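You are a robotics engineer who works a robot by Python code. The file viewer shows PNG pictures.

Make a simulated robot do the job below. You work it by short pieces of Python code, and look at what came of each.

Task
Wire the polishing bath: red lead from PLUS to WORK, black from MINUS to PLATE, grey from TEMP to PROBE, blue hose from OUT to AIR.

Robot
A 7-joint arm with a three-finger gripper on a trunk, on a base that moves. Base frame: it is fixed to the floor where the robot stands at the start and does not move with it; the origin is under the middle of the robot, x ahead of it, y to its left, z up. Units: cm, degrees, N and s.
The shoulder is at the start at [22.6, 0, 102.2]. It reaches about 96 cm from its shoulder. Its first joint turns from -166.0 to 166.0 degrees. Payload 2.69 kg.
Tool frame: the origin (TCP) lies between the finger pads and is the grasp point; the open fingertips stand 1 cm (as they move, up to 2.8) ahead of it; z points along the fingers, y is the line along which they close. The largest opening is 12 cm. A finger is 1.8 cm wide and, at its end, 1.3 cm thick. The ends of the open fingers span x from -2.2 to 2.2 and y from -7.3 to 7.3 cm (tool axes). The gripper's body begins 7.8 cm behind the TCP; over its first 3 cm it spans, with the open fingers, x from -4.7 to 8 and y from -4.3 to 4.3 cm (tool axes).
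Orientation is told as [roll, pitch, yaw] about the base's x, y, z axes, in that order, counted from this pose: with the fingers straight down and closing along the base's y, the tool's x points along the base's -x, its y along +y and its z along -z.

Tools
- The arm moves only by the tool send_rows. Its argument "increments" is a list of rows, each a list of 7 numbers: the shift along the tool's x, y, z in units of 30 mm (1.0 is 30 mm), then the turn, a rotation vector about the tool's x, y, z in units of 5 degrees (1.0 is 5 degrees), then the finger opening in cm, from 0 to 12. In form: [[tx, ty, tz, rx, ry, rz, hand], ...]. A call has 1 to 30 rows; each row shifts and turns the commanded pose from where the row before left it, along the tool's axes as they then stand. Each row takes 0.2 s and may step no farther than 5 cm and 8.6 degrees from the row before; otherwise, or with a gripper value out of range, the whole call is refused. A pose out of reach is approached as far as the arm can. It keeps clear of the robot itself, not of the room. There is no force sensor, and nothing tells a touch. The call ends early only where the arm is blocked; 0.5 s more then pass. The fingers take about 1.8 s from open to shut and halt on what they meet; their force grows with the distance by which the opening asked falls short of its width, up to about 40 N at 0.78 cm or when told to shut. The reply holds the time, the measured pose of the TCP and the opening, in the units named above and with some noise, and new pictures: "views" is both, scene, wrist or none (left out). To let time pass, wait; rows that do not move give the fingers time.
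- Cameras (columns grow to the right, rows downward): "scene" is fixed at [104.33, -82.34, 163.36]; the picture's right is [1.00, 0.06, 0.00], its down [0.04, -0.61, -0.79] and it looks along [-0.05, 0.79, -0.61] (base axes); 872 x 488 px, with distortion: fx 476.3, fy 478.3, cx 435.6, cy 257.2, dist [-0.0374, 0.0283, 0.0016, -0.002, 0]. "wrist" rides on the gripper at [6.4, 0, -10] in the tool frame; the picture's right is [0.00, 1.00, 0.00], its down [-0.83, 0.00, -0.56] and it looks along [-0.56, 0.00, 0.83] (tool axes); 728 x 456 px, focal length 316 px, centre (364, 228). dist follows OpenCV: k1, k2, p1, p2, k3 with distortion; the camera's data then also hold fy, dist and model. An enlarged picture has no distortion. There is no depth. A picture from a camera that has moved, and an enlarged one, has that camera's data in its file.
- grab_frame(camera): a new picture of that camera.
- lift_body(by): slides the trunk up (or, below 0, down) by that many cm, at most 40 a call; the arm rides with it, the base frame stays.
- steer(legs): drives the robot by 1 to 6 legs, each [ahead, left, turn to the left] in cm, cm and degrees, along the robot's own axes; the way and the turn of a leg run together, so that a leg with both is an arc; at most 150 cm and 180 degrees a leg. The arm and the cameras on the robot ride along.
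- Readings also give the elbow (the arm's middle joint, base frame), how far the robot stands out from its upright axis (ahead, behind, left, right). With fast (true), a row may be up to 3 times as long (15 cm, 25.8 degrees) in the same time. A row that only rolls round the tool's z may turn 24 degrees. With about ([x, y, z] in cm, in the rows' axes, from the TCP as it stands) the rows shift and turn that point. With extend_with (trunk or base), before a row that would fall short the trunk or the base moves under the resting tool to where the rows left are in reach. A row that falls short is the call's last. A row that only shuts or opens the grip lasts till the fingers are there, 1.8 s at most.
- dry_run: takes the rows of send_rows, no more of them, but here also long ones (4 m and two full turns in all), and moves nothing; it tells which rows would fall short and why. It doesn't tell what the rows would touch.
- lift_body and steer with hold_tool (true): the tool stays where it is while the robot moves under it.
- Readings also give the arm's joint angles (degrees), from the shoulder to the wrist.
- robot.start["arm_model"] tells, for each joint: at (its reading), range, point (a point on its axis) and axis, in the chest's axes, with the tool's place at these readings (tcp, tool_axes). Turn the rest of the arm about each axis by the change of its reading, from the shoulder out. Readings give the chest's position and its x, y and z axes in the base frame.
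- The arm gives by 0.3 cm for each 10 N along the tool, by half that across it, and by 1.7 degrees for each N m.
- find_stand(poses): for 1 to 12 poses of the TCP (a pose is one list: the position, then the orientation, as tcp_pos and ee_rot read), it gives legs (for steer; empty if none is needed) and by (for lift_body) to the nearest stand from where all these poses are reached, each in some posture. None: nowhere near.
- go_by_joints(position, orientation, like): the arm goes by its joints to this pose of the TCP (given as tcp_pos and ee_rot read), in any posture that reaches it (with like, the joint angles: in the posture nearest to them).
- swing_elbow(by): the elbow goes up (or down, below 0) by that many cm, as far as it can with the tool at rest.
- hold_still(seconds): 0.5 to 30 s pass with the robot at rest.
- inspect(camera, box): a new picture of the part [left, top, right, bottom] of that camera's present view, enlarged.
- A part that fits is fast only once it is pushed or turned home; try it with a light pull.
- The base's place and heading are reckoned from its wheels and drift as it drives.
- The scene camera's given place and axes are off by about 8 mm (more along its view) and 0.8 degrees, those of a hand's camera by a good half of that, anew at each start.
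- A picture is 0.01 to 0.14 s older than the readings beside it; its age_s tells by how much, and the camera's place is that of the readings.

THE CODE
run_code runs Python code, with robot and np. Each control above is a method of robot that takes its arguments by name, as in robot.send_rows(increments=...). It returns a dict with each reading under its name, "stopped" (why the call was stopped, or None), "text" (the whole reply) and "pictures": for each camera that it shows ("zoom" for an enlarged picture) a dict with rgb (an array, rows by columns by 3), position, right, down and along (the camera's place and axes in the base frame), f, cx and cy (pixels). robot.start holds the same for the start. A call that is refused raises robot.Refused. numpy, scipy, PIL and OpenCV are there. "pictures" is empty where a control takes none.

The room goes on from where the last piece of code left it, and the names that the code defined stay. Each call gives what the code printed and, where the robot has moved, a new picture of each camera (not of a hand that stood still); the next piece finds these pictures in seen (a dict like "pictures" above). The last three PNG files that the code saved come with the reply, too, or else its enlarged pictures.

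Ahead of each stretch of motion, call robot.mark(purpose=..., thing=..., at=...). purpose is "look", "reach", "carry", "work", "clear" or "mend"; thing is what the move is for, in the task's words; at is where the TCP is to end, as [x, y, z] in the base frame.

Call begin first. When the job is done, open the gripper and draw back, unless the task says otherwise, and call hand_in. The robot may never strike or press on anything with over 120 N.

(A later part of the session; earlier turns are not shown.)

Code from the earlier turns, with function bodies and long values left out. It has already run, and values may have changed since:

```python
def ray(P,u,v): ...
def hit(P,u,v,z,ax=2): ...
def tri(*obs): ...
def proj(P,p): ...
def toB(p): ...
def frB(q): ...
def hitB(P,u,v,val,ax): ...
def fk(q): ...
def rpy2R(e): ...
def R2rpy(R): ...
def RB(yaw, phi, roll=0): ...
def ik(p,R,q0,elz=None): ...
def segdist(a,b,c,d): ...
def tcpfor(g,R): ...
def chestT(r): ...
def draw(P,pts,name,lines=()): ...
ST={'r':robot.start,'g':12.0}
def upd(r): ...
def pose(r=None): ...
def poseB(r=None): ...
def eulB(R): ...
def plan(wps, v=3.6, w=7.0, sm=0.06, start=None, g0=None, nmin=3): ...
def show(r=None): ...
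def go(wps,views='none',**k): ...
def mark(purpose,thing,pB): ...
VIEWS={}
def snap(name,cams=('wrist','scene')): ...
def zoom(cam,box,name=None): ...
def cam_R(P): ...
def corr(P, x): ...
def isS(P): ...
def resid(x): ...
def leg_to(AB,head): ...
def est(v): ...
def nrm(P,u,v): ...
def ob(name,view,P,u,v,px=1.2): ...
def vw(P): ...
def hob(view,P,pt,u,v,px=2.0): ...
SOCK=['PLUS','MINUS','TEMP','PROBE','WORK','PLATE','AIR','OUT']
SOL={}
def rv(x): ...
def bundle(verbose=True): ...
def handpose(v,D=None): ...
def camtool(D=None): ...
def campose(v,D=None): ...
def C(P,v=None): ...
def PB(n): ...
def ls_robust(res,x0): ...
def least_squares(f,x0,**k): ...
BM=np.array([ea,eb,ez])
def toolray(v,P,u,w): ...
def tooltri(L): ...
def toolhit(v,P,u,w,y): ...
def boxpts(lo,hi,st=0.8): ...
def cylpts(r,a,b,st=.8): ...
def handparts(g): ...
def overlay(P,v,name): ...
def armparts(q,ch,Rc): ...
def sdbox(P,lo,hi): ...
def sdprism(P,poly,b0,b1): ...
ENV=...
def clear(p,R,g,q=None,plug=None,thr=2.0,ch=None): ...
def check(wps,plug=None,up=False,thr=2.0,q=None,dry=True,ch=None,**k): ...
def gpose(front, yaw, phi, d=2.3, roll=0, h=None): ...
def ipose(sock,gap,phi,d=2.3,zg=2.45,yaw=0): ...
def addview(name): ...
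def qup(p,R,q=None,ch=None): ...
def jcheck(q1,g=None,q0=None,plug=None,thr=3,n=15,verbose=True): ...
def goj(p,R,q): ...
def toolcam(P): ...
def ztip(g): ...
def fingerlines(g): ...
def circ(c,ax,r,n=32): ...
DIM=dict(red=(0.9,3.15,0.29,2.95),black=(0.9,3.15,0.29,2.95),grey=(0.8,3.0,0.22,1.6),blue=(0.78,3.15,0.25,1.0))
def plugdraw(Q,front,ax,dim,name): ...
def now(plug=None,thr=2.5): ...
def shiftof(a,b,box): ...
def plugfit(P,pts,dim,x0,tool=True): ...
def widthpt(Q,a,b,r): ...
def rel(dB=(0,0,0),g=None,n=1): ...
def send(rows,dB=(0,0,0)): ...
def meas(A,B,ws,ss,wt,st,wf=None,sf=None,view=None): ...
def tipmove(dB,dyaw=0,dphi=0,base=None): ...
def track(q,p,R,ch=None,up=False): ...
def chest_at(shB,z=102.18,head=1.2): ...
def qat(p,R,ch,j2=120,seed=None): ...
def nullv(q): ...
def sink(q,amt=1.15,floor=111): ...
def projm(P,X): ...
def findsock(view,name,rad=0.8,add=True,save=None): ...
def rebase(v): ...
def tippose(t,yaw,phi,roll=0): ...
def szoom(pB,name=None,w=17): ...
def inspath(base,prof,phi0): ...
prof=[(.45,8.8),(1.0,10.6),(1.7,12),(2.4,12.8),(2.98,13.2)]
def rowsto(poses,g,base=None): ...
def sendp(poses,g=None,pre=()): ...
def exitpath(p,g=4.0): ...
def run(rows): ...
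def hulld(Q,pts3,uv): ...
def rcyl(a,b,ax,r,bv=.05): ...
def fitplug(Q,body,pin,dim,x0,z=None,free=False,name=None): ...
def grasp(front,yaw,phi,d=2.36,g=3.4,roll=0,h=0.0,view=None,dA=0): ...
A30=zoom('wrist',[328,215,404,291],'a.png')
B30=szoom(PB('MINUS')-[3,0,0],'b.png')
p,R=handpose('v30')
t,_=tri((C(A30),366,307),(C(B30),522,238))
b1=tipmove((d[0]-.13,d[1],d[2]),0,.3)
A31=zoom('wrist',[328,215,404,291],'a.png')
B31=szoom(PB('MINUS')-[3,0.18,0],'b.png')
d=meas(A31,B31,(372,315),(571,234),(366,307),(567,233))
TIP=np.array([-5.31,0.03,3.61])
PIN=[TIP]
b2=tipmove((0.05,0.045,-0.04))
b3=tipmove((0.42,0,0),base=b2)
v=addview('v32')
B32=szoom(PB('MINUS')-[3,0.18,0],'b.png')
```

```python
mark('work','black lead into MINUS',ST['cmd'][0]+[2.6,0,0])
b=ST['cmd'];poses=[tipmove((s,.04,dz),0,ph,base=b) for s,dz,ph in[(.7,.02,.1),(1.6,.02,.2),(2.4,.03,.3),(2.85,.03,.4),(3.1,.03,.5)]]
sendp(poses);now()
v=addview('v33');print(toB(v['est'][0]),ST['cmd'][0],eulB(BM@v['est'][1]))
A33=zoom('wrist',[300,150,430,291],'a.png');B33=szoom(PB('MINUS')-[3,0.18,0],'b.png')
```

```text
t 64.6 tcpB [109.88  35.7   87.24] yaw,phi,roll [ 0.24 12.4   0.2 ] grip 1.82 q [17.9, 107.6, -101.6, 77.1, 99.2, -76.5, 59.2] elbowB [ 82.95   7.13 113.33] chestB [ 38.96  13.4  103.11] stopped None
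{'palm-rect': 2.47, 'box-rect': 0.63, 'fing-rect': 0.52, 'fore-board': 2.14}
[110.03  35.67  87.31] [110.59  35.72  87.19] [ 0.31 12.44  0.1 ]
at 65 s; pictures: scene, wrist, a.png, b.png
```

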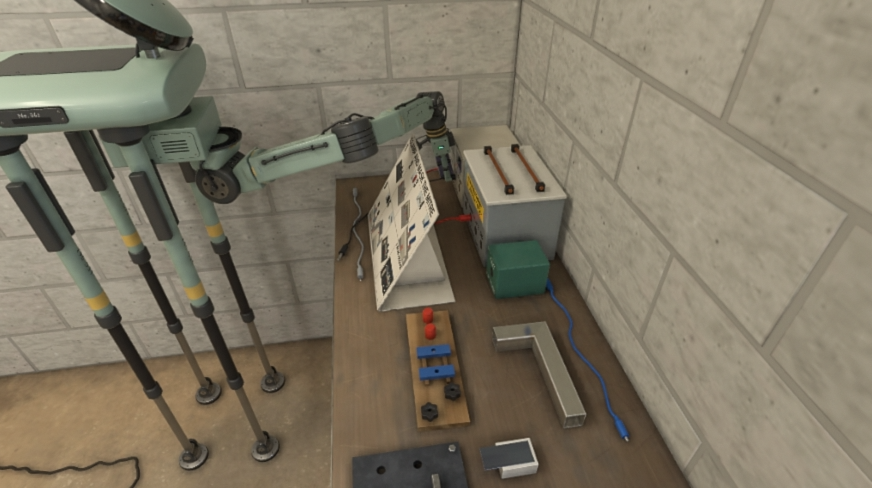

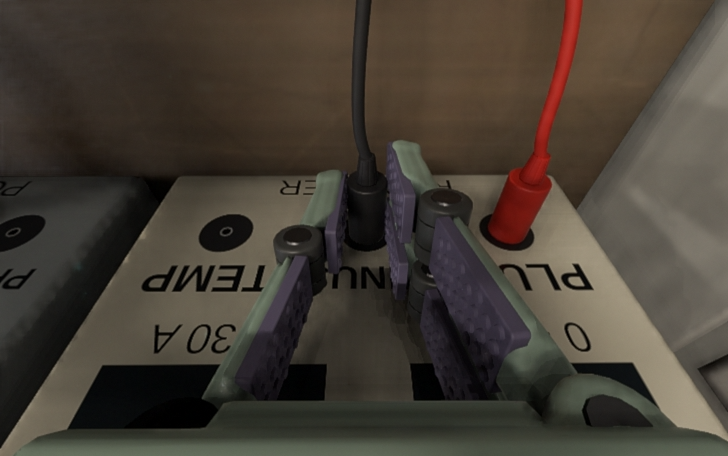

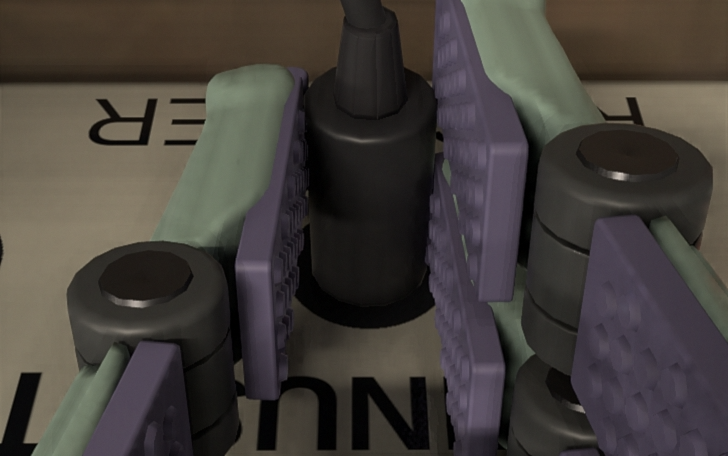

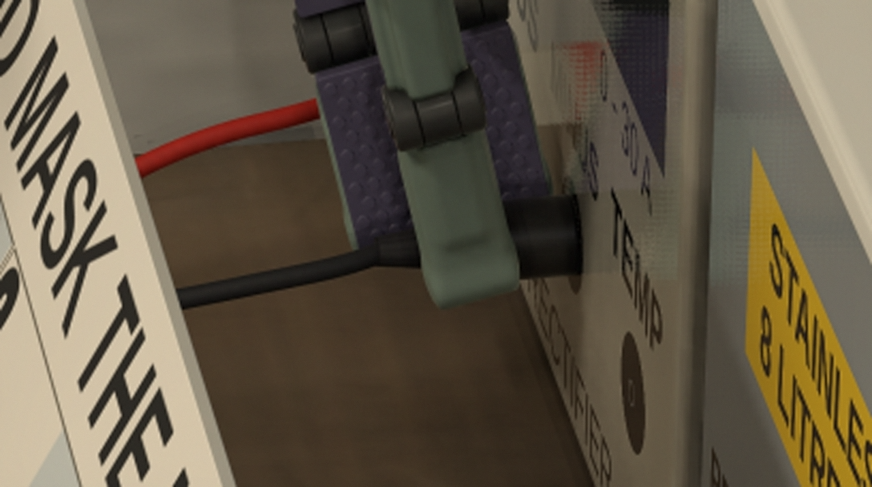

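```python
sendp([tipmove((-.35,0,0),0,-.3),tipmove((-.64,0,0),0,-.5)])
v=addview('v34');print(toB(v['est'][0]),ST['cmd'][0],eulB(BM@v['est'][1]))
A34=zoom('wrist',[300,150,430,291]);B34=szoom(PB('MINUS')-[3,0.18,0],'a.png');print('plug',shiftof(B33,B34,(345,215,425,285)),'panel',shiftof(A33,A34,(40,85,190,170)))
K4=zoom('scene',[320,205,390,285],'b.png')
```

```text
t 65.3 tcpB [109.86  35.7   87.22] yaw,phi,roll [ 0.07 12.8   0.29] grip 1.82 q [18.4, 107.7, -101.3, 77.9, 98.8, -76.1, 59.8] elbowB [ 82.9    6.6  113.51] chestB [ 38.92  13.35 103.16] stopped None
[109.96  35.58  87.24] [109.97  35.72  87.24] [ 0.18 12.83  0.33]
plug [-0.12  0.68] panel [-1.16  0.81]
at 65 s; pictures: scene, wrist, a.png, b.png
```

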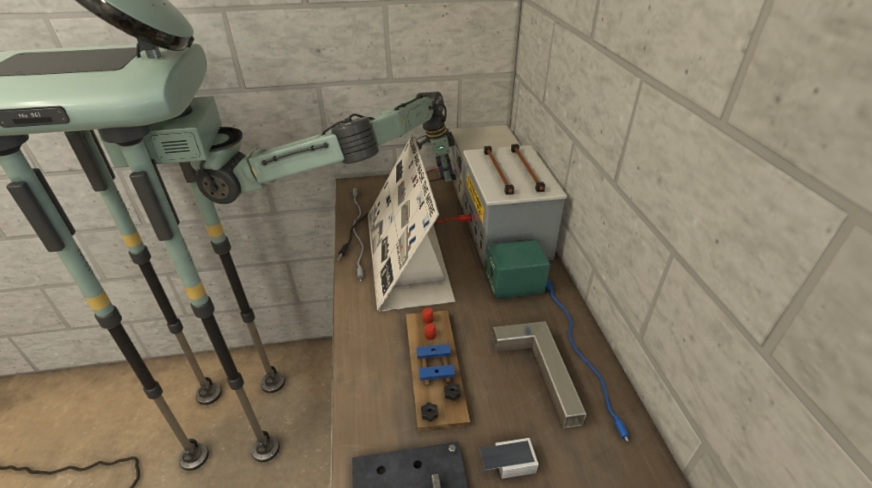

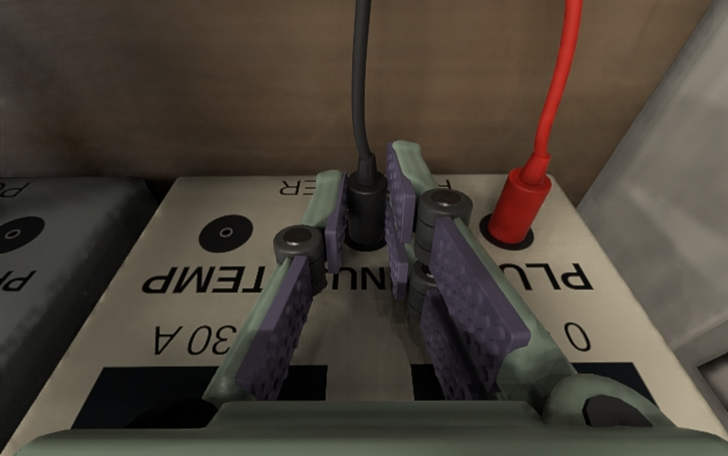

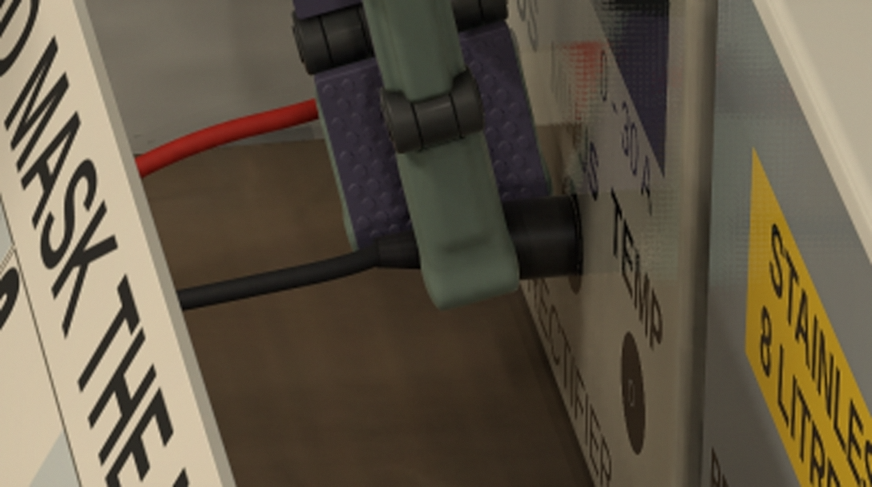

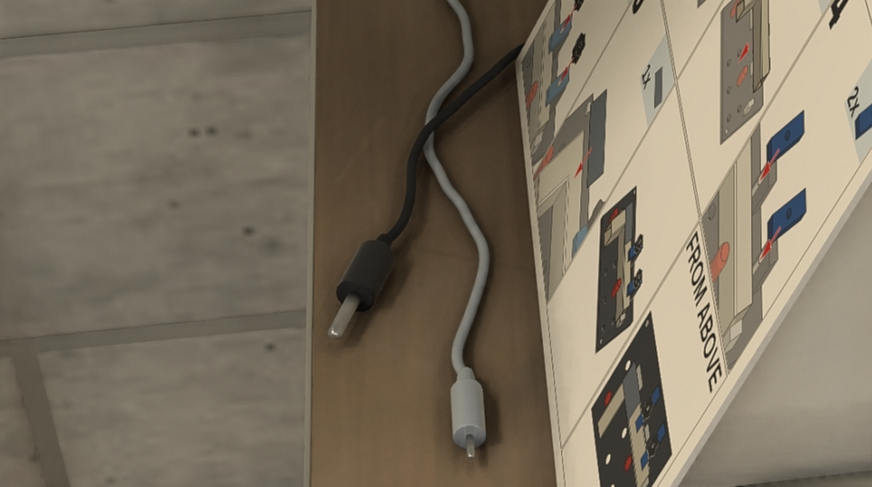

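```python
L={n:hitB(C(K4),u,v_,80.87,2) for n,(u,v_) in dict(tip=(334,332),f=(354,296),b=(378,254),rel=(388,237)).items()};print(L)
d=L['tip']-L['rel'];yk2=np.degrees(np.arctan2(d[1],d[0]));print(yk2)
pk,Rk=gpose(L['f'],yk2,11.5,d=2.36,h=0);pkm=pk+[.3,.8,4.5];print(pk)
rebase('v34');p,R=ST['cmd']
wG=[(p+[-.6,0,2],RB(0,12.5),4),(p+[-3.5,0,5],RB(-10,11),4),((95,35,96),RB(-35,10),4),((82,27,96),RB(-75,11),4),(pkm+[.5,3,3],RB(yk2+5,11.5),4),(pkm,Rk,4)]
q=check(wG,start=(p,R),g0=4,thr=4,v=3.8)
q=check([(pk,Rk,3.4)],start=(pkm,Rk),g0=4,q=q,thr=3)
rows,out=plan(wG+[(pk,Rk,3.4)],start=(p,R),g0=4,v=3.8);print(len(rows),robot.dry_run(increments=rows)['text'])
```

```text
{'tip': array([74.68,  3.11, 80.87]), 'f': array([75.57,  5.61, 80.87]), 'b': array([76.67,  8.62, 80.87]), 'rel': array([77.14,  9.87, 80.87])}
-109.9250765621213
[76.53  8.27 83.18]
19 rows; err 0.0 q [ 77. 122. -85. 141. 113. -80. 172.] elbow [ 59.61 -15.14 122.36] {'palm-rect': (3.04, 0), 'box-rect': (1.45, 0), 'fing-rect': (1.05, 0), 'fore-board': (3.07, 0)}
3 rows; err 0.32 q [ 76. 123. -95. 143. 107. -73. 172.] elbow [ 60.53 -14.65 122.56] {'fing-bench': (0.01, 2)}
20 would fall short: row 17, 18, 20 (row 17: the arm would meet the robot's body; short by 1.1 cm and 2.0 degrees; another posture of the arm reaches the last pose; with extend_with the robot looks for a place from which the rows are in reach)
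at 65 s; pictures: scene, wrist
```

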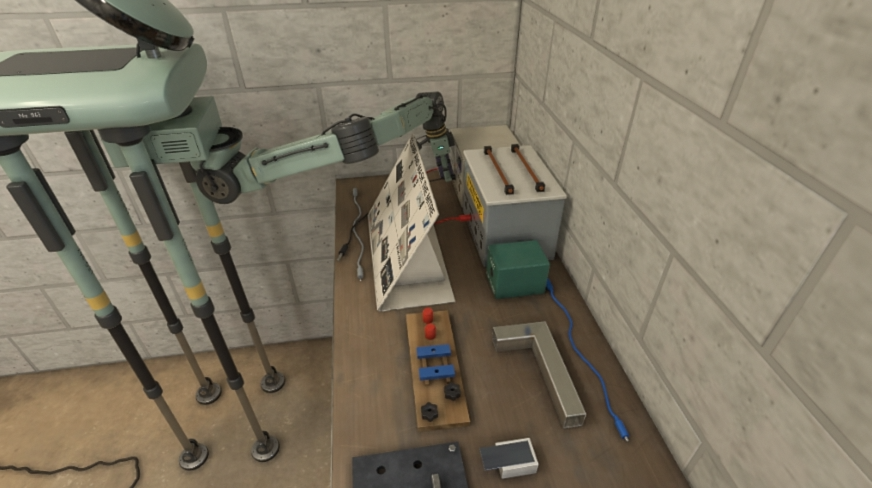

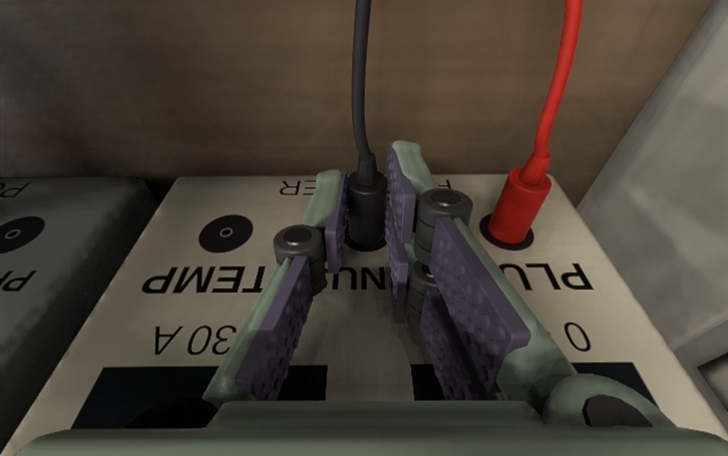

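```python
for yy in(-106,-103,-100,-97):
    pk,Rk=gpose(L['f'],yk2,11.5,d=2.33,h=0);g=pk+2.42*Rk[:,2];Rk=RB(yy,11.5);pk=g-2.42*Rk[:,2];pkm=pk+[.3,.8,4.5]
    wG=[(p+[-.6,0,2],RB(0,12.5),4),(p+[-3.5,0,5],RB(-10,11),4),((95,35,96),RB(-35,10),4),((82,27,96),RB(-72,11),4),(pkm+[.5,3,3],RB(yy+8,11.5),4),(pkm,Rk,4)]
    rows,out=plan(wG+[(pk,Rk,3.4)],start=(p,R),g0=4,v=3.8);print(yy,len(rows),robot.dry_run(increments=rows)['text'])
    q=check(wG+[(pk,Rk,3.4)],start=(p,R),g0=4,thr=1,v=3.8)
```

```text
-106 20 every row is in reach
20 rows; err 0.01 q [ 76. 117. -92. 144. 103. -79. 172.] elbow [ 60.95 -16.54 119.16] {'fing-bench': (0.01, 19)}
-103 20 every row is in reach
20 rows; err 0.0 q [ 76. 112. -90. 144. 101. -83. 171.] elbow [ 61.13 -17.73 116.54] {'fing-bench': (0.01, 19)}
-100 20 every row is in reach
20 rows; err 0.0 q [ 76. 105. -88. 145.  98. -90. 169.] elbow [ 61.45 -19.06 112.43] {'fing-bench': (0.01, 19)}
-97 20 every row is in reach
20 rows; err 0.0 q [ 76. 104. -88. 145.  97. -91. 167.] elbow [ 61.38 -19.17 112.11] {'fing-bench': (0.01, 19)}
at 65 s; pictures: scene, wrist
```

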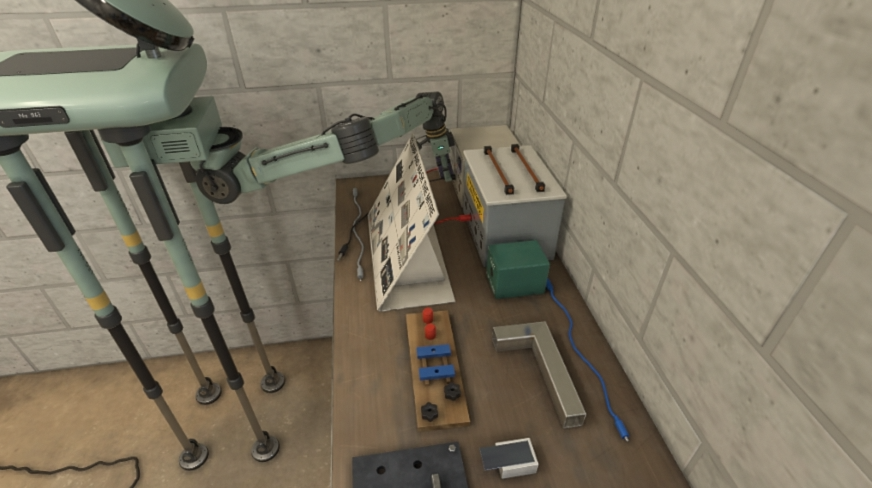

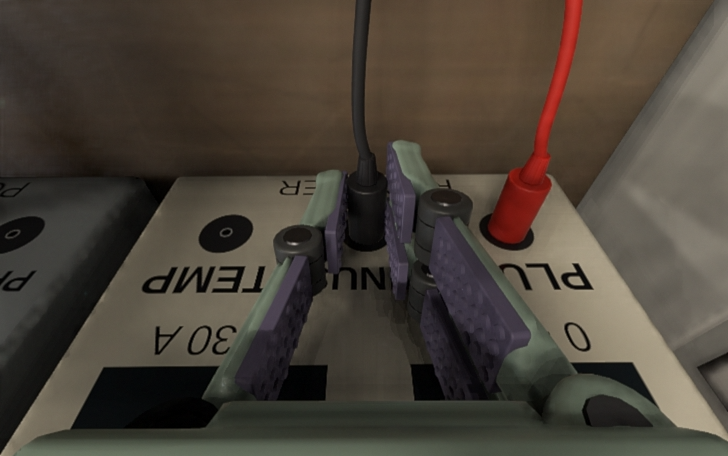

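```python
yy=-103
pk,Rk=gpose(L['f'],yk2,11.5,d=2.33,h=0);g=pk+2.42*Rk[:,2];Rk=RB(yy,11.5);pk=g-2.42*Rk[:,2];pkm=pk+[.3,.8,4.3]
wG=[(p+[-.6,0,2],RB(0,12.5),4),(p+[-3.5,0,5],RB(-10,11),4),((95,35,96),RB(-35,10),4),((82,27,96),RB(-72,11),4),(pkm+[.5,3,3],RB(yy+8,11.5),4),(pkm,Rk,4)]
q=check(wG,start=(p,R),g0=4,thr=4,v=3.8)
rows,out=plan(wG,start=(p,R),g0=4,v=3.8)
mark('clear','black lead in MINUS',out[3][0])
r=run(rel(g=4.0)+rows[:4])
if not r['stopped']:
    mark('reach','black lead, second plug',pk);r=run(rows[4:]);ST['cmd']=(pkm,Rk)
show();now()
v=addview('v35');print(toB(v['est'][0]),ST['cmd'][0],eulB(BM@v['est'][1]))
A35=zoom('wrist',[290,90,460,230],'a.png');B35=szoom(PB('MINUS')-[3,0.18,0],'b.png')
```

```text
18 rows; err 0.0 q [ 76. 108. -80. 142. 107. -93. 171.] elbow [ 61.4  -18.33 114.75] {'palm-rect': (3.06, 0), 'box-rect': (1.49, 0), 'fing-rect': (1.07, 0), 'fore-board': (3.11, 0)}
t 70.5 tcpB [76.54  9.04 87.76] yaw,phi,roll [-103.08   11.9     0.1 ] grip 3.94 q [76.1, 110.0, -80.6, 142.7, 107.6, -91.6, 171.1] elbowB [ 61.09 -18.01 115.96] chestB [ 39.    13.38 103.11] stopped None
{}
[76.53  9.09 87.67] [76.77  9.06 87.48] [-103.04   11.96    0.05]
at 70 s; pictures: scene, wrist, a.png, b.png
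```

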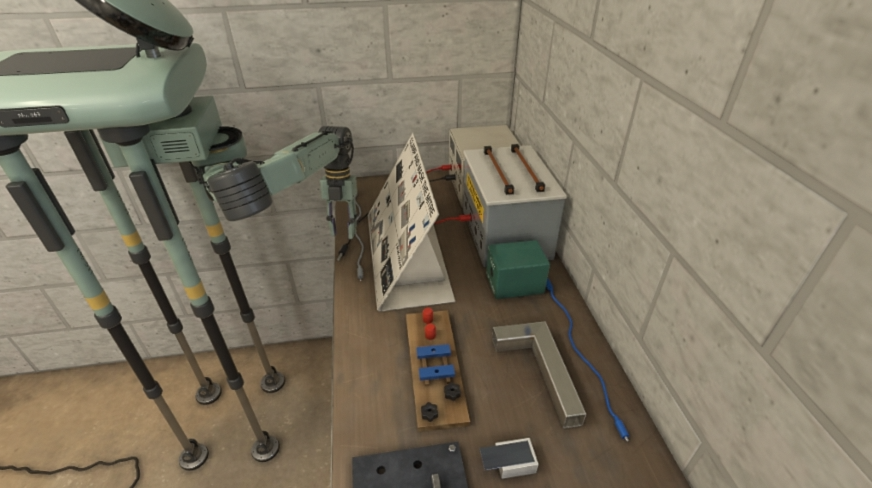

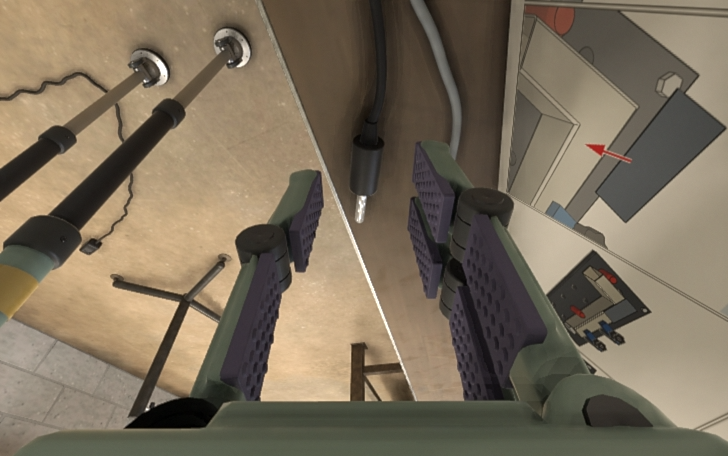

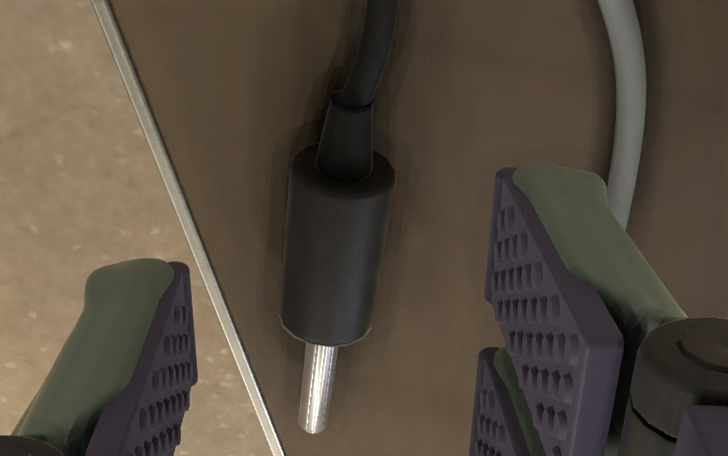

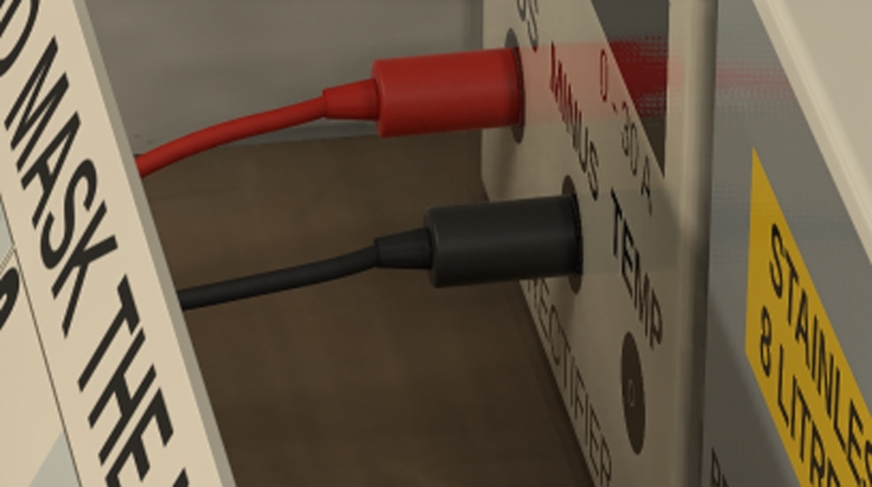

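```python
f2,y2,_=fitplug(C(A35),[(290,175),(395,185),(281,310),(373,320),(324,345),(305,150),(385,158)],[(305,355),(336,360),(299,415),(328,420),(312,434)],DIM['black'],(75.6,5.6,-110),name='a.png')
def grasp(front,yaw,phi,d=2.36,g=3.4,roll=0,h=0.0,view=None,dA=0,hyaw=None,r=.89):
    rebase(view);p,R=gpose(front,yaw,phi,d=d,roll=roll,h=h);p=p+[dA,0,0]
    if hyaw is not None:
        gp=p+2.42*R[:,2];R=RB(hyaw,phi,roll);p=gp-2.42*R[:,2]
    w=[(p+[0,0,1.8],R,g),(p,R,g)]
    check(w,start=ST['cmd'],thr=1.5,v=2.5,dry=False)
    rows,out=plan(w,start=ST['cmd'],v=2.5);t=robot.dry_run(increments=rows)['text'];print(t)
    if 'every' not in t:return
    ST['cmd']=(p,R);run(rows+rel(g=2*r+.8)+rel(g=2*r)+rel(g=0));show()
grasp(f2,y2,11.5,d=2.3,view='v35',hyaw=-104,g=3.6)
v=addview('v36');print(toB(v['est'][0]),ST['cmd'][0],eulB(BM@v['est'][1]))
A36=zoom('wrist',[270,110,480,270],'b.png')
```

```text
front [75.57  5.54 80.86] yaw -108.7 dim [0.89 3.12 0.3  2.92] res [-0.2  0.6  1.7  0.2 -0.5  0.1 -0.6 -0.9  0.1 -0.3 -0.1 -0.3]
4 rows; err 0.0 q [ 76. 109. -89. 144. 100. -87. 172.] elbow [ 61.18 -18.39 114.75] {'fing-bench': (0.02, 3)}
every row is in reach
t 73.2 tcpB [76.57  8.3  83.27] yaw,phi,roll [-104.32   11.5    -0.1 ] grip 1.82 q [76.0, 107.6, -88.8, 143.8, 100.1, -87.9, 172.4] elbowB [ 61.26 -18.56 113.95] chestB [ 38.97  13.4  102.95] stopped None
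[76.58  8.32 83.22] [76.42  8.18 83.18] [-104.2    11.53   -0.09]
at 73 s; pictures: scene, wrist, a.png, b.png
```

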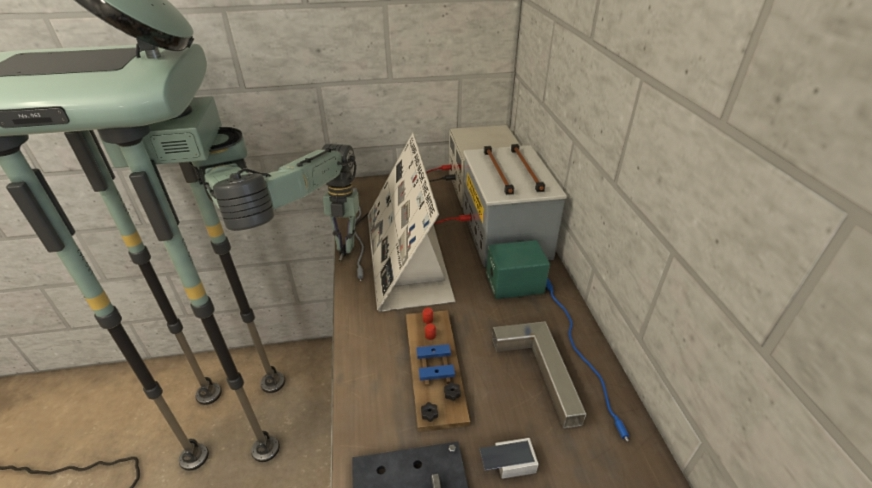

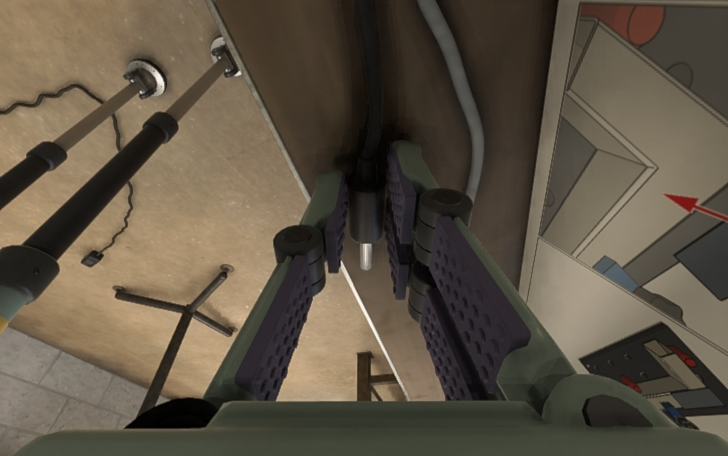

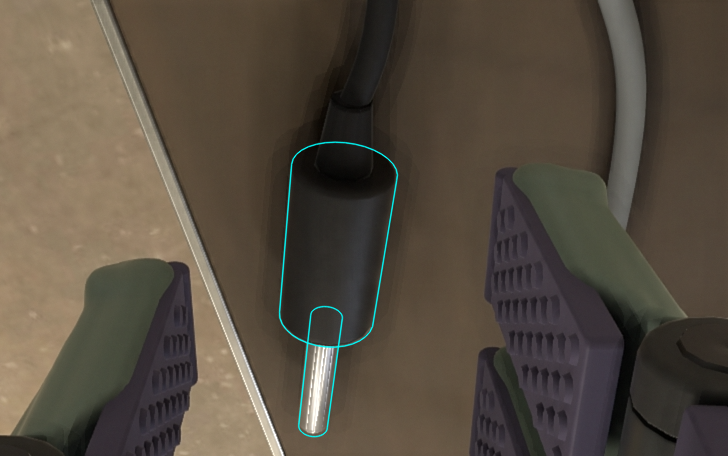

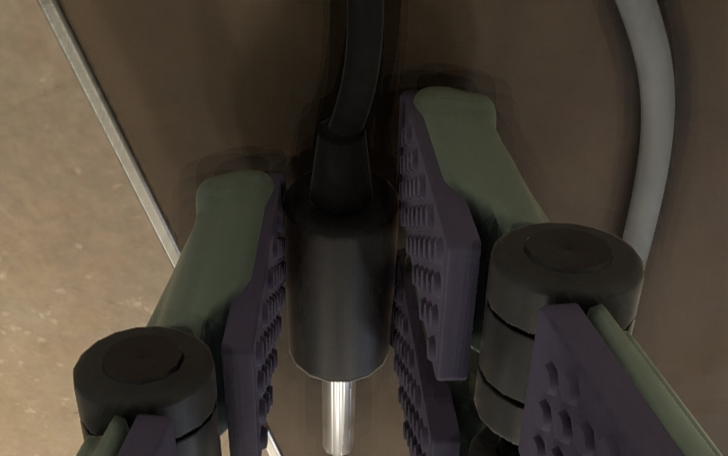

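```python
TIP=np.array([-5.29,0.02,3.57]);PIN=[TIP,(-3.5,0,3.2),(-2.4,0,3.9),(.8,0,3.3)]
def cyl(P,B_,a0=108.4,r=1.0):
    q=np.stack([np.hypot(P[:,1]-B_,P[:,2]-84.9)-r,np.abs(P[:,0]-(a0+113.2)/2)-(113.2-a0)/2],1);return np.linalg.norm(np.maximum(q,0),axis=1)+np.minimum(q.max(1),0)
ENV['pWORK']=lambda P:cyl(P,11.45,105);ENV['pPLUS']=lambda P:cyl(P,42.65,105);ENV['pMINUS']=lambda P:cyl(P,35.65,105)
rebase('v36');p,R=ST['cmd']
pP,RP=tippose(PB('PLATE')-[.6,0,0],0,5.5);print(pP)
wH=[(p+[.8,2,5],RB(-98,11.5),1.8),((82,25,97),RB(-72,11),1.8),((92,34,97.5),RB(-52,9),1.8),((103,31,95),RB(-42,6.5),1.8),((107.5,22,93),RB(-38,5,-1),1.8),((107.5,9,92),RB(-32,5,-1),1.8),(pP+[.1,.2,2.2],RB(-12,5),1.8),(pP,RP,1.8)]
q=check(wH,start=(p,R),g0=1.8,thr=3,plug=PIN,v=3.4,sm=.025)
rows,out=plan([(a,b,0) for a,b,c in wH],start=(p,R),g0=0,v=3.4,sm=.025);print(len(rows),robot.dry_run(increments=rows)['text'])
```

```text
[107.03   4.84  87.97]
28 rows; err 0.0 q [ 54.  94. -82.  87.  91. -93.  35.] elbow [ 73.55 -12.69 106.24] {'fing-bench': (1.25, 0), 'pin-bench': (1.03, 0), 'pin-board': (1.7, 9), 'palm-board': (0.96, 16), 'flange-board': (2.05, 27), 'cam-board': (0.73, 23), 'pin-bath': (0.56, 25), 'palm-bath': (1.69, 20), 'palm-lid': (1.33, 20), 'box-bath': (1.69, 22), 'box-lid': (1.33, 22), 'fing-bath': (2.36, 19), 'fing-lid': (2.31, 19), 'pin-pWORK': (2.81, 20), 'cam-leg': (0.63, 27), 'fing-pWORK': (2.63, 23), 'fore-board': (0.6, 27)}
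28 every row is in reach
at 73 s; pictures: scene, wrist
```

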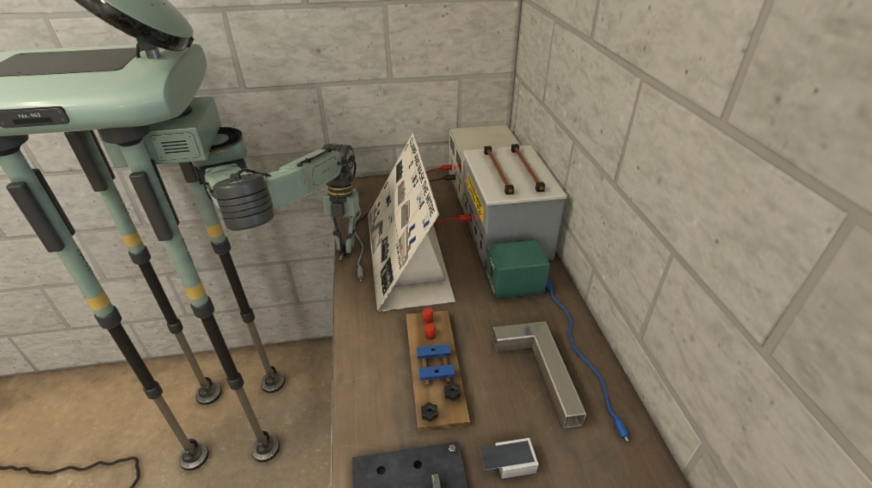

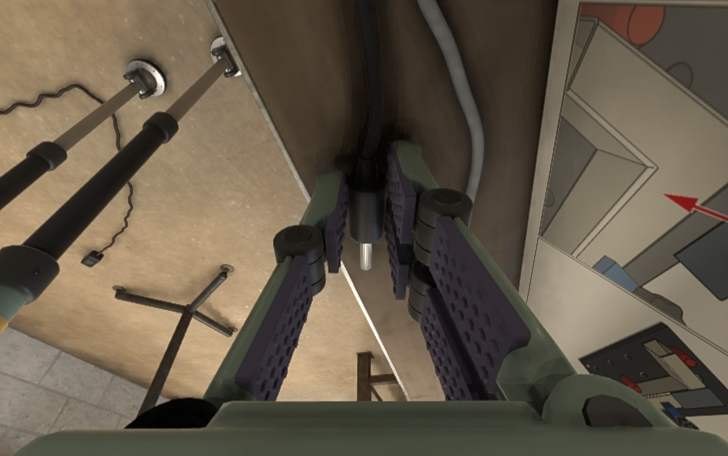

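```python
pE=np.array([105.5,32,93.5]);RE=RB(-42,6)
wH=[(p+[.6,2,5],RB(-98,11.5),1.8),((81,25.5,96),RB(-72,11),1.8),((92,35.5,96.5),RB(-52,9),1.8),((100,35,95),RB(-45,7),1.8),(pE,RE,1.8)]
q=check(wH,start=(p,R),g0=1.8,thr=3.5,plug=PIN,v=3.4,sm=.04)
wI=[((107.6,25,92.3),RB(-40,5,-1),1.8),((107.6,9,91.5),RB(-35,5,-1),1.8),(pP+[.2,.2,1.5],RB(-14,5),1.8),(pP,RP,1.8)]
q2=check(wI,start=(pE,RE),g0=1.8,q=qup(pE,RE,q),thr=2.5,plug=PIN,v=3.4,sm=.04)
mark('carry','black lead to PLATE',pP+[3.2,0,-.6])
go([(a,b,0) for a,b,c in wH],start=(p,R),g0=0,v=3.4,sm=.04);now(PIN,thr=3.5)
v=addview('v37');print(toB(v['est'][0]),ST['cmd'][0],eulB(BM@v['est'][1]))
K5=zoom('scene',[330,130,480,300],'a.png')
```

```text
17 rows; err 0.0 q [ 22. 103. -85.  79.  96. -99. 101.] elbow [ 82.92   4.52 111.46] {'fing-bench': (1.29, 0), 'pin-bench': (1.07, 0), 'pin-board': (2.27, 9), 'pin-rect': (3.45, 16)}
14 rows; err 0.0 q [ 54. 105. -94.  87. 103. -82.  33.] elbow [ 72.75 -11.97 112.27] {'pin-rect': (2.22, 1), 'palm-board': (2.37, 2), 'box-lid': (1.14, 7), 'fing-rect': (2.31, 2), 'pin-bath': (0.52, 11), 'palm-bath': (1.36, 4), 'palm-lid': (1.01, 4), 'box-bath': (1.51, 7), 'cam-board': (1.19, 9), 'fing-bath': (2.22, 4), 'fing-lid': (2.2, 4), 'pin-pWORK': (2.3, 6), 'fing-pWORK': (2.07, 8), 'cam-leg': (0.63, 13), 'flange-board': (2.05, 13), 'fore-board': (1.88, 13)}
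t 77.1 tcpB [105.59  31.98  93.57] yaw,phi,roll [-41.99   6.     0.1 ] grip 1.82 q [22.5, 105.6, -87.6, 79.6, 98.9, -96.1, 100.7] elbowB [ 82.62   4.31 112.81] chestB [ 38.9   13.42 103.05] stopped None
{'pin-rect': 3.36}
[105.52  31.89  93.58] [105.5  32.   93.5] [-41.8    6.06   0.07]
at 77 s; pictures: scene, wrist, a.png
```

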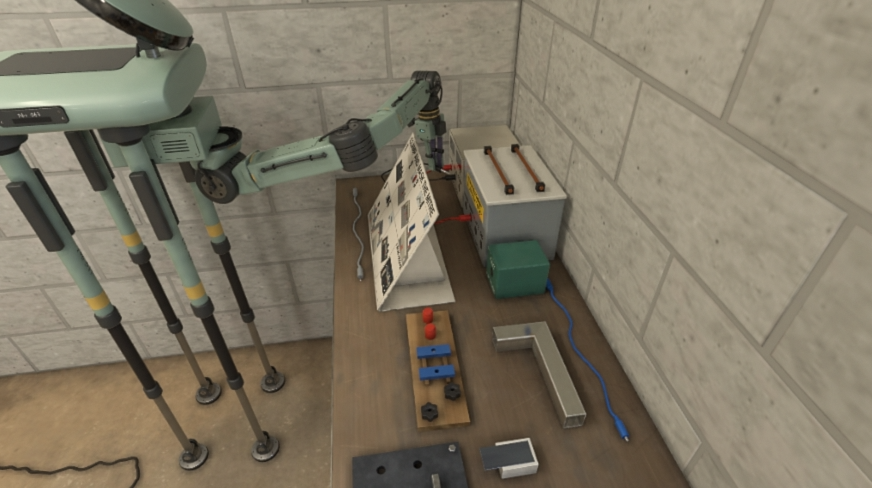

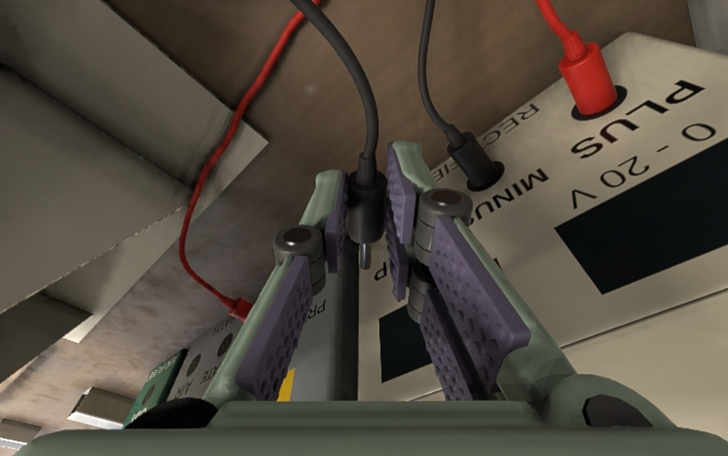

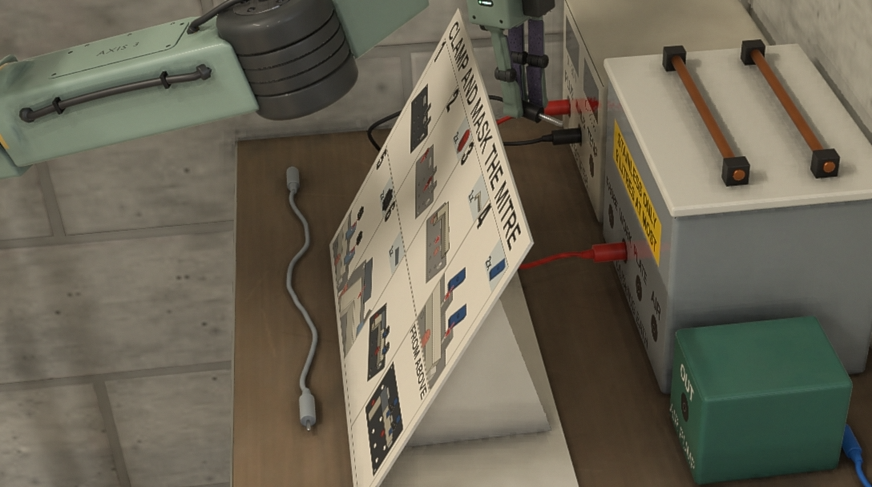

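```python
r=upd(robot.swing_elbow(by=9));show()
wI=[((107.5,25,92.2),RB(-40,5,-1),1.8),((107.5,9,91.3),RB(-35,5,-1),1.8),(pP+[.1,.2,1.5],RB(-14,5),1.8),(pP,RP,1.8)]
q2=check(wI,start=ST['cmd'],g0=1.8,thr=2.2,plug=PIN,v=3.4,sm=.04)
go([(a,b,0) for a,b,c in wI],start=ST['cmd'],g0=0,v=3.4,sm=.04);now(PIN)
v=addview('v38');print(toB(v['est'][0]),ST['cmd'][0],eulB(BM@v['est'][1]))
A38=zoom('wrist',[328,215,404,291],'a.png');B38=szoom(PB('PLATE')-[3,0,0],'b.png');K6=zoom('scene',[330,130,480,300],'c.png')
```

```text
t 78.3 tcpB [105.59  31.85  93.64] yaw,phi,roll [-41.99   5.9    0.1 ] grip 1.82 q [19.3, 123.3, -110.9, 79.6, 121.0, -79.1, 94.7] elbowB [ 79.19   7.08 122.08] chestB [ 38.98  13.49 103.19] stopped None
14 rows; err 0.0 q [ 54. 105. -94.  87. 103. -82.  33.] elbow [ 72.73 -11.91 112.53] {'pin-bath': (0.56, 12), 'palm-lid': (1.11, 4), 'box-bath': (1.57, 7), 'box-lid': (1.21, 7), 'palm-bath': (1.46, 4), 'cam-board': (1.13, 9), 'pin-pWORK': (2.13, 6), 'fing-pWORK': (1.94, 8), 'cam-leg': (0.63, 13), 'flange-board': (2.05, 13), 'fore-board': (1.93, 13)}
t 81.4 tcpB [107.01   4.71  88.06] yaw,phi,roll [-0.08  5.6   0.2 ] grip 1.82 q [54.4, 103.1, -91.7, 87.0, 100.2, -84.3, 33.8] elbowB [ 72.91 -12.42 111.22] chestB [ 38.97  13.39 103.03] stopped None
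{'box-bath': 2.43, 'box-lid': 2.26, 'cam-board': 1.7, 'cam-leg': 0.61, 'flange-board': 2.01, 'pin-bath': 0.58, 'fore-board': 1.57}
[106.98   4.78  87.95] [107.03   4.84  87.97] [0.05 5.58 0.16]
at 81 s; pictures: scene, wrist, a.png, b.png, c.png
```

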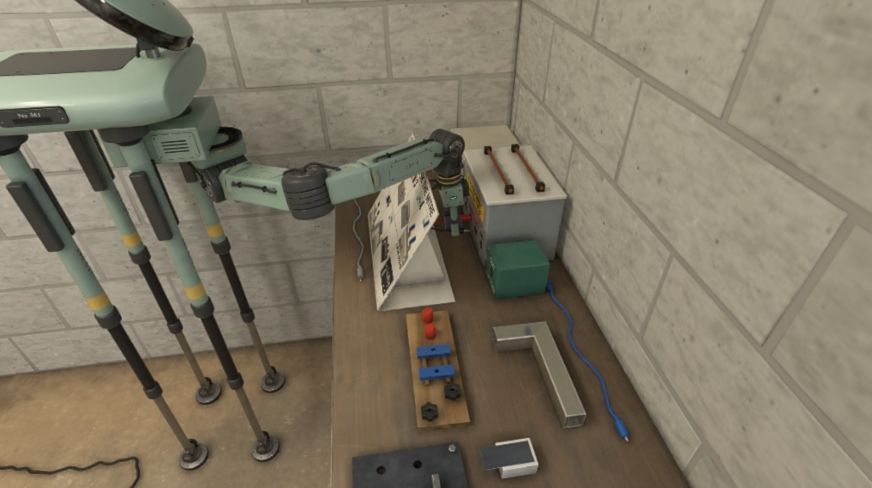

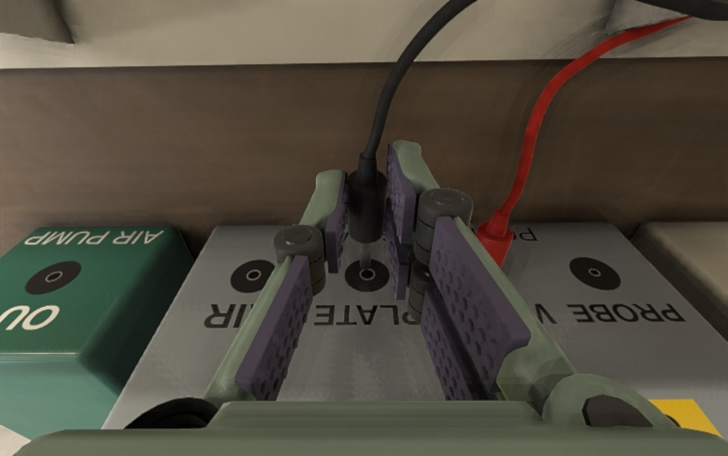

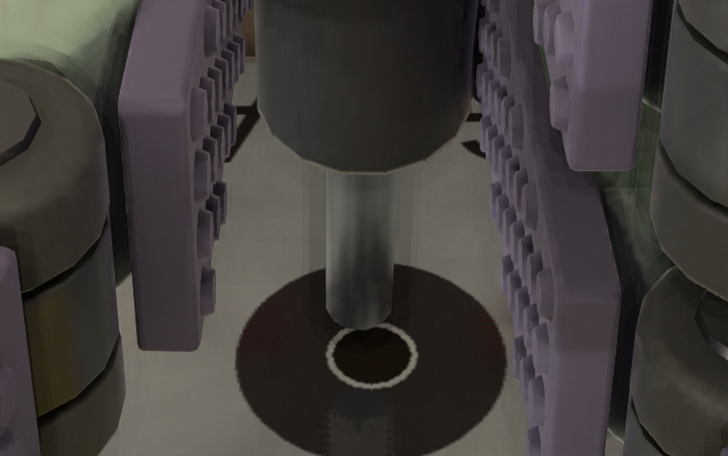

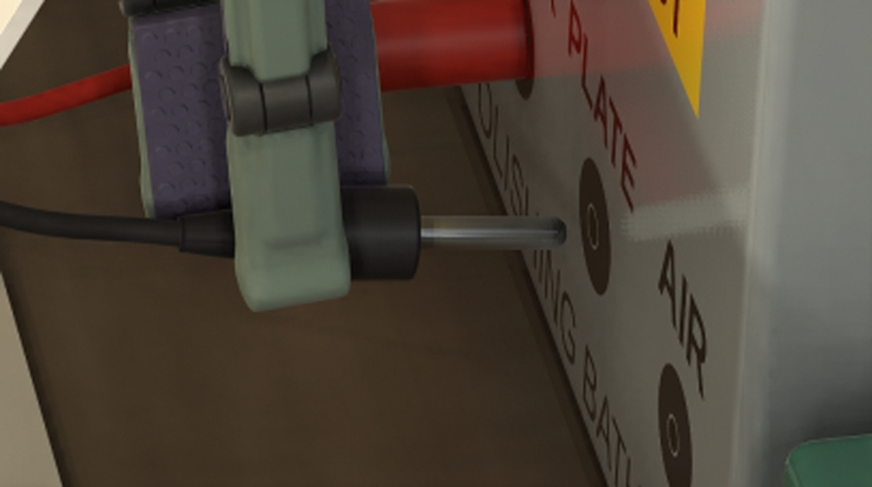

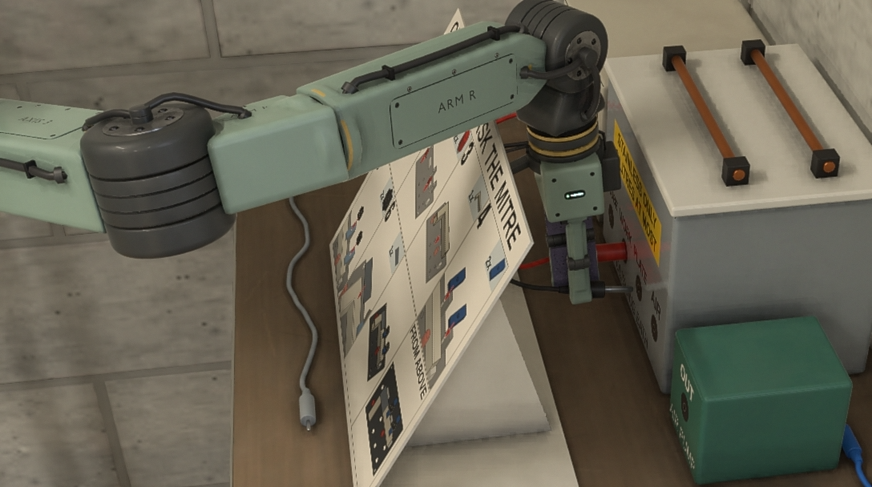

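```python
ob('PLATE','v38',A38,372,356,1);findsock('v38','PROBE');findsock('v38','OUT');findsock('v38','AIR');bundle()
d=meas(A38,B38,(372,356),(593,226),(358,307),(565,232))
p,R=handpose('v38');t,_=tri((C(A38),358,307),(C(B38),565,232));TIP=R.T@(t-p);PIN=[TIP];print(TIP)
f_,e=tri((C(VIEWS['v38']['wrist']),367.5,156),(C(B38),181,234));print('relief',toB(f_),e,R.T@(f_-p))
rebase('v38')
b1=tipmove((d[0]-.12,d[1],d[2]),0.5,1.7)
q=np.array(ST['r']['joint angles'])
for p,R in [b1]+inspath(b1,prof,7.3):
    q,e=track(q,p,R);print(q[1].round(),clear(p,R,1.8,q,thr=1.6))
```

```text
PROBE score 71.3 off [ 0.08 -0.08  0.26] px [366.9 223.7]
OUT score 86.2 off [0.05 0.   0.36] px [322.8 230.8]
AIR score 81.2 off [ 0.   -0.03  0.36] px [367.6 227.6]
S [-0.8  -0.16  0.46  1.23  0.17  1.66] W [-0.05  0.11  0.16 -0.19 -0.02 -0.14] [(('st', 0, 3), array([0.01, 0.25, 0.25])), (('st', 1, 3), array([ 0.06, -0.05,  0.15])), (('st', 2, 3), array([0.01, 0.1 , 0.05]))] rms 0.33 out []
socket [113.23   4.86  84.94] [0.01, 0.01] tip [112.64   4.74  84.91] [0.04, 0.04] socket-tip [0.59 0.12 0.03]
tip in tool [-5.32 -0.05  3.59]
[-5.32 -0.05  3.6 ]
relief [105.36   4.81  85.69] [0.01, 0.01] [1.85 0.03 2.11]
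103.0 {'cam-leg': 0.51, 'fore-board': 1.47}
103.0 {'cam-leg': 0.49, 'fore-board': 1.25}
103.0 {'cam-leg': 0.49, 'flange-board': 1.45, 'fore-board': 1.0}
102.0 {'cam-leg': 0.76, 'flange-board': 1.55, 'fore-board': 0.73}
102.0 {'box-bath': 1.1, 'box-lid': 1.22, 'cam-leg': 1.21, 'fing-bath': 0.92, 'fore-board': 0.52}
102.0 {'box-bath': 0.6, 'box-lid': 0.76, 'fing-bath': 0.34, 'fore-board': 0.35}
at 81 s; pictures: 312_zoom.png, 313_zoom.png, 314_zoom.png
```

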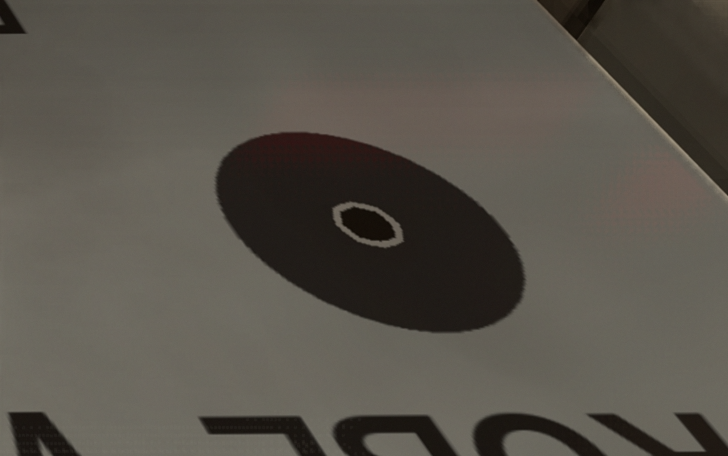

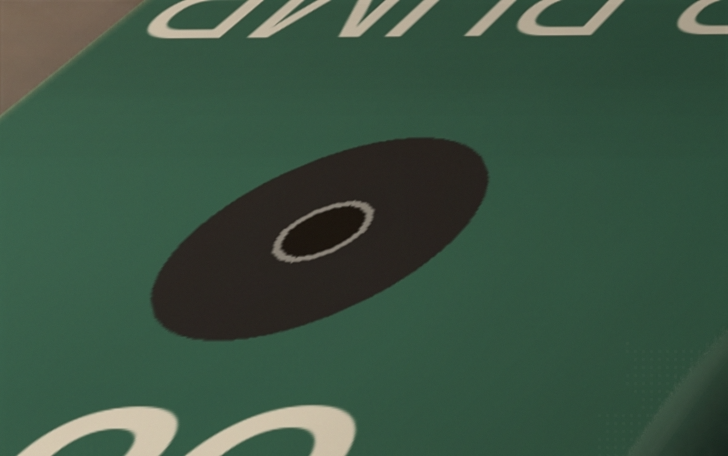

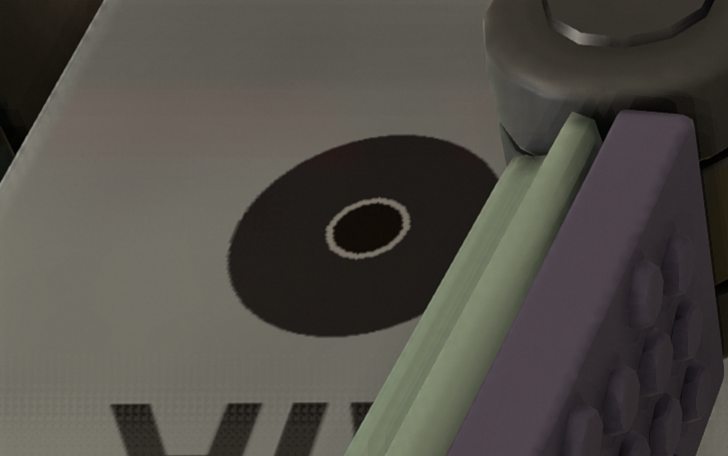

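```python
r=upd(robot.swing_elbow(by=4.5));show()
b1=tipmove((d[0]-.16,d[1]-.02,d[2]),0.4,1.5)
sendp([tipmove(((d[0]-.16)*.6,d[1]*.7,d[2]),.3,.8),b1]);now(PIN)
v=addview('v39');print(toB(v['est'][0]),ST['cmd'][0],eulB(BM@v['est'][1]))
A39=zoom('wrist',[328,215,404,291],'a.png');B39=zoom('scene',[0,0,1,1]) if 0 else szoom(PB('PLATE')-[3,0,0],'b.png')
print(proj(C(B39),SOL[('p','PLATE')]))
```

```text
t 82.4 tcpB [107.01   4.74  88.05] yaw,phi,roll [-0.18  5.6   0.2 ] grip 1.82 q [53.6, 110.9, -100.1, 87.0, 108.7, -76.8, 32.0] elbowB [ 72.51 -10.78 115.47] chestB [ 38.98  13.4  102.99] stopped None
t 83.3 tcpB [107.39   4.71  87.9 ] yaw,phi,roll [0.25 7.3  0.4 ] grip 1.82 q [54.6, 108.4, -97.1, 87.8, 105.2, -77.7, 32.7] elbowB [ 72.16 -11.72 114.25] chestB [ 39.02  13.39 103.05] stopped None
{'box-bath': 2.33, 'box-lid': 2.22, 'cam-board': 1.95, 'cam-leg': 0.54, 'flange-board': 1.82, 'pin-bath': 0.08, 'fore-board': 2.16}
[107.32   4.79  87.96] [107.34   4.84  87.85] [0.33 7.21 0.4 ]
[593.89 225.71]
at 83 s; pictures: scene, wrist, a.png, b.png
```

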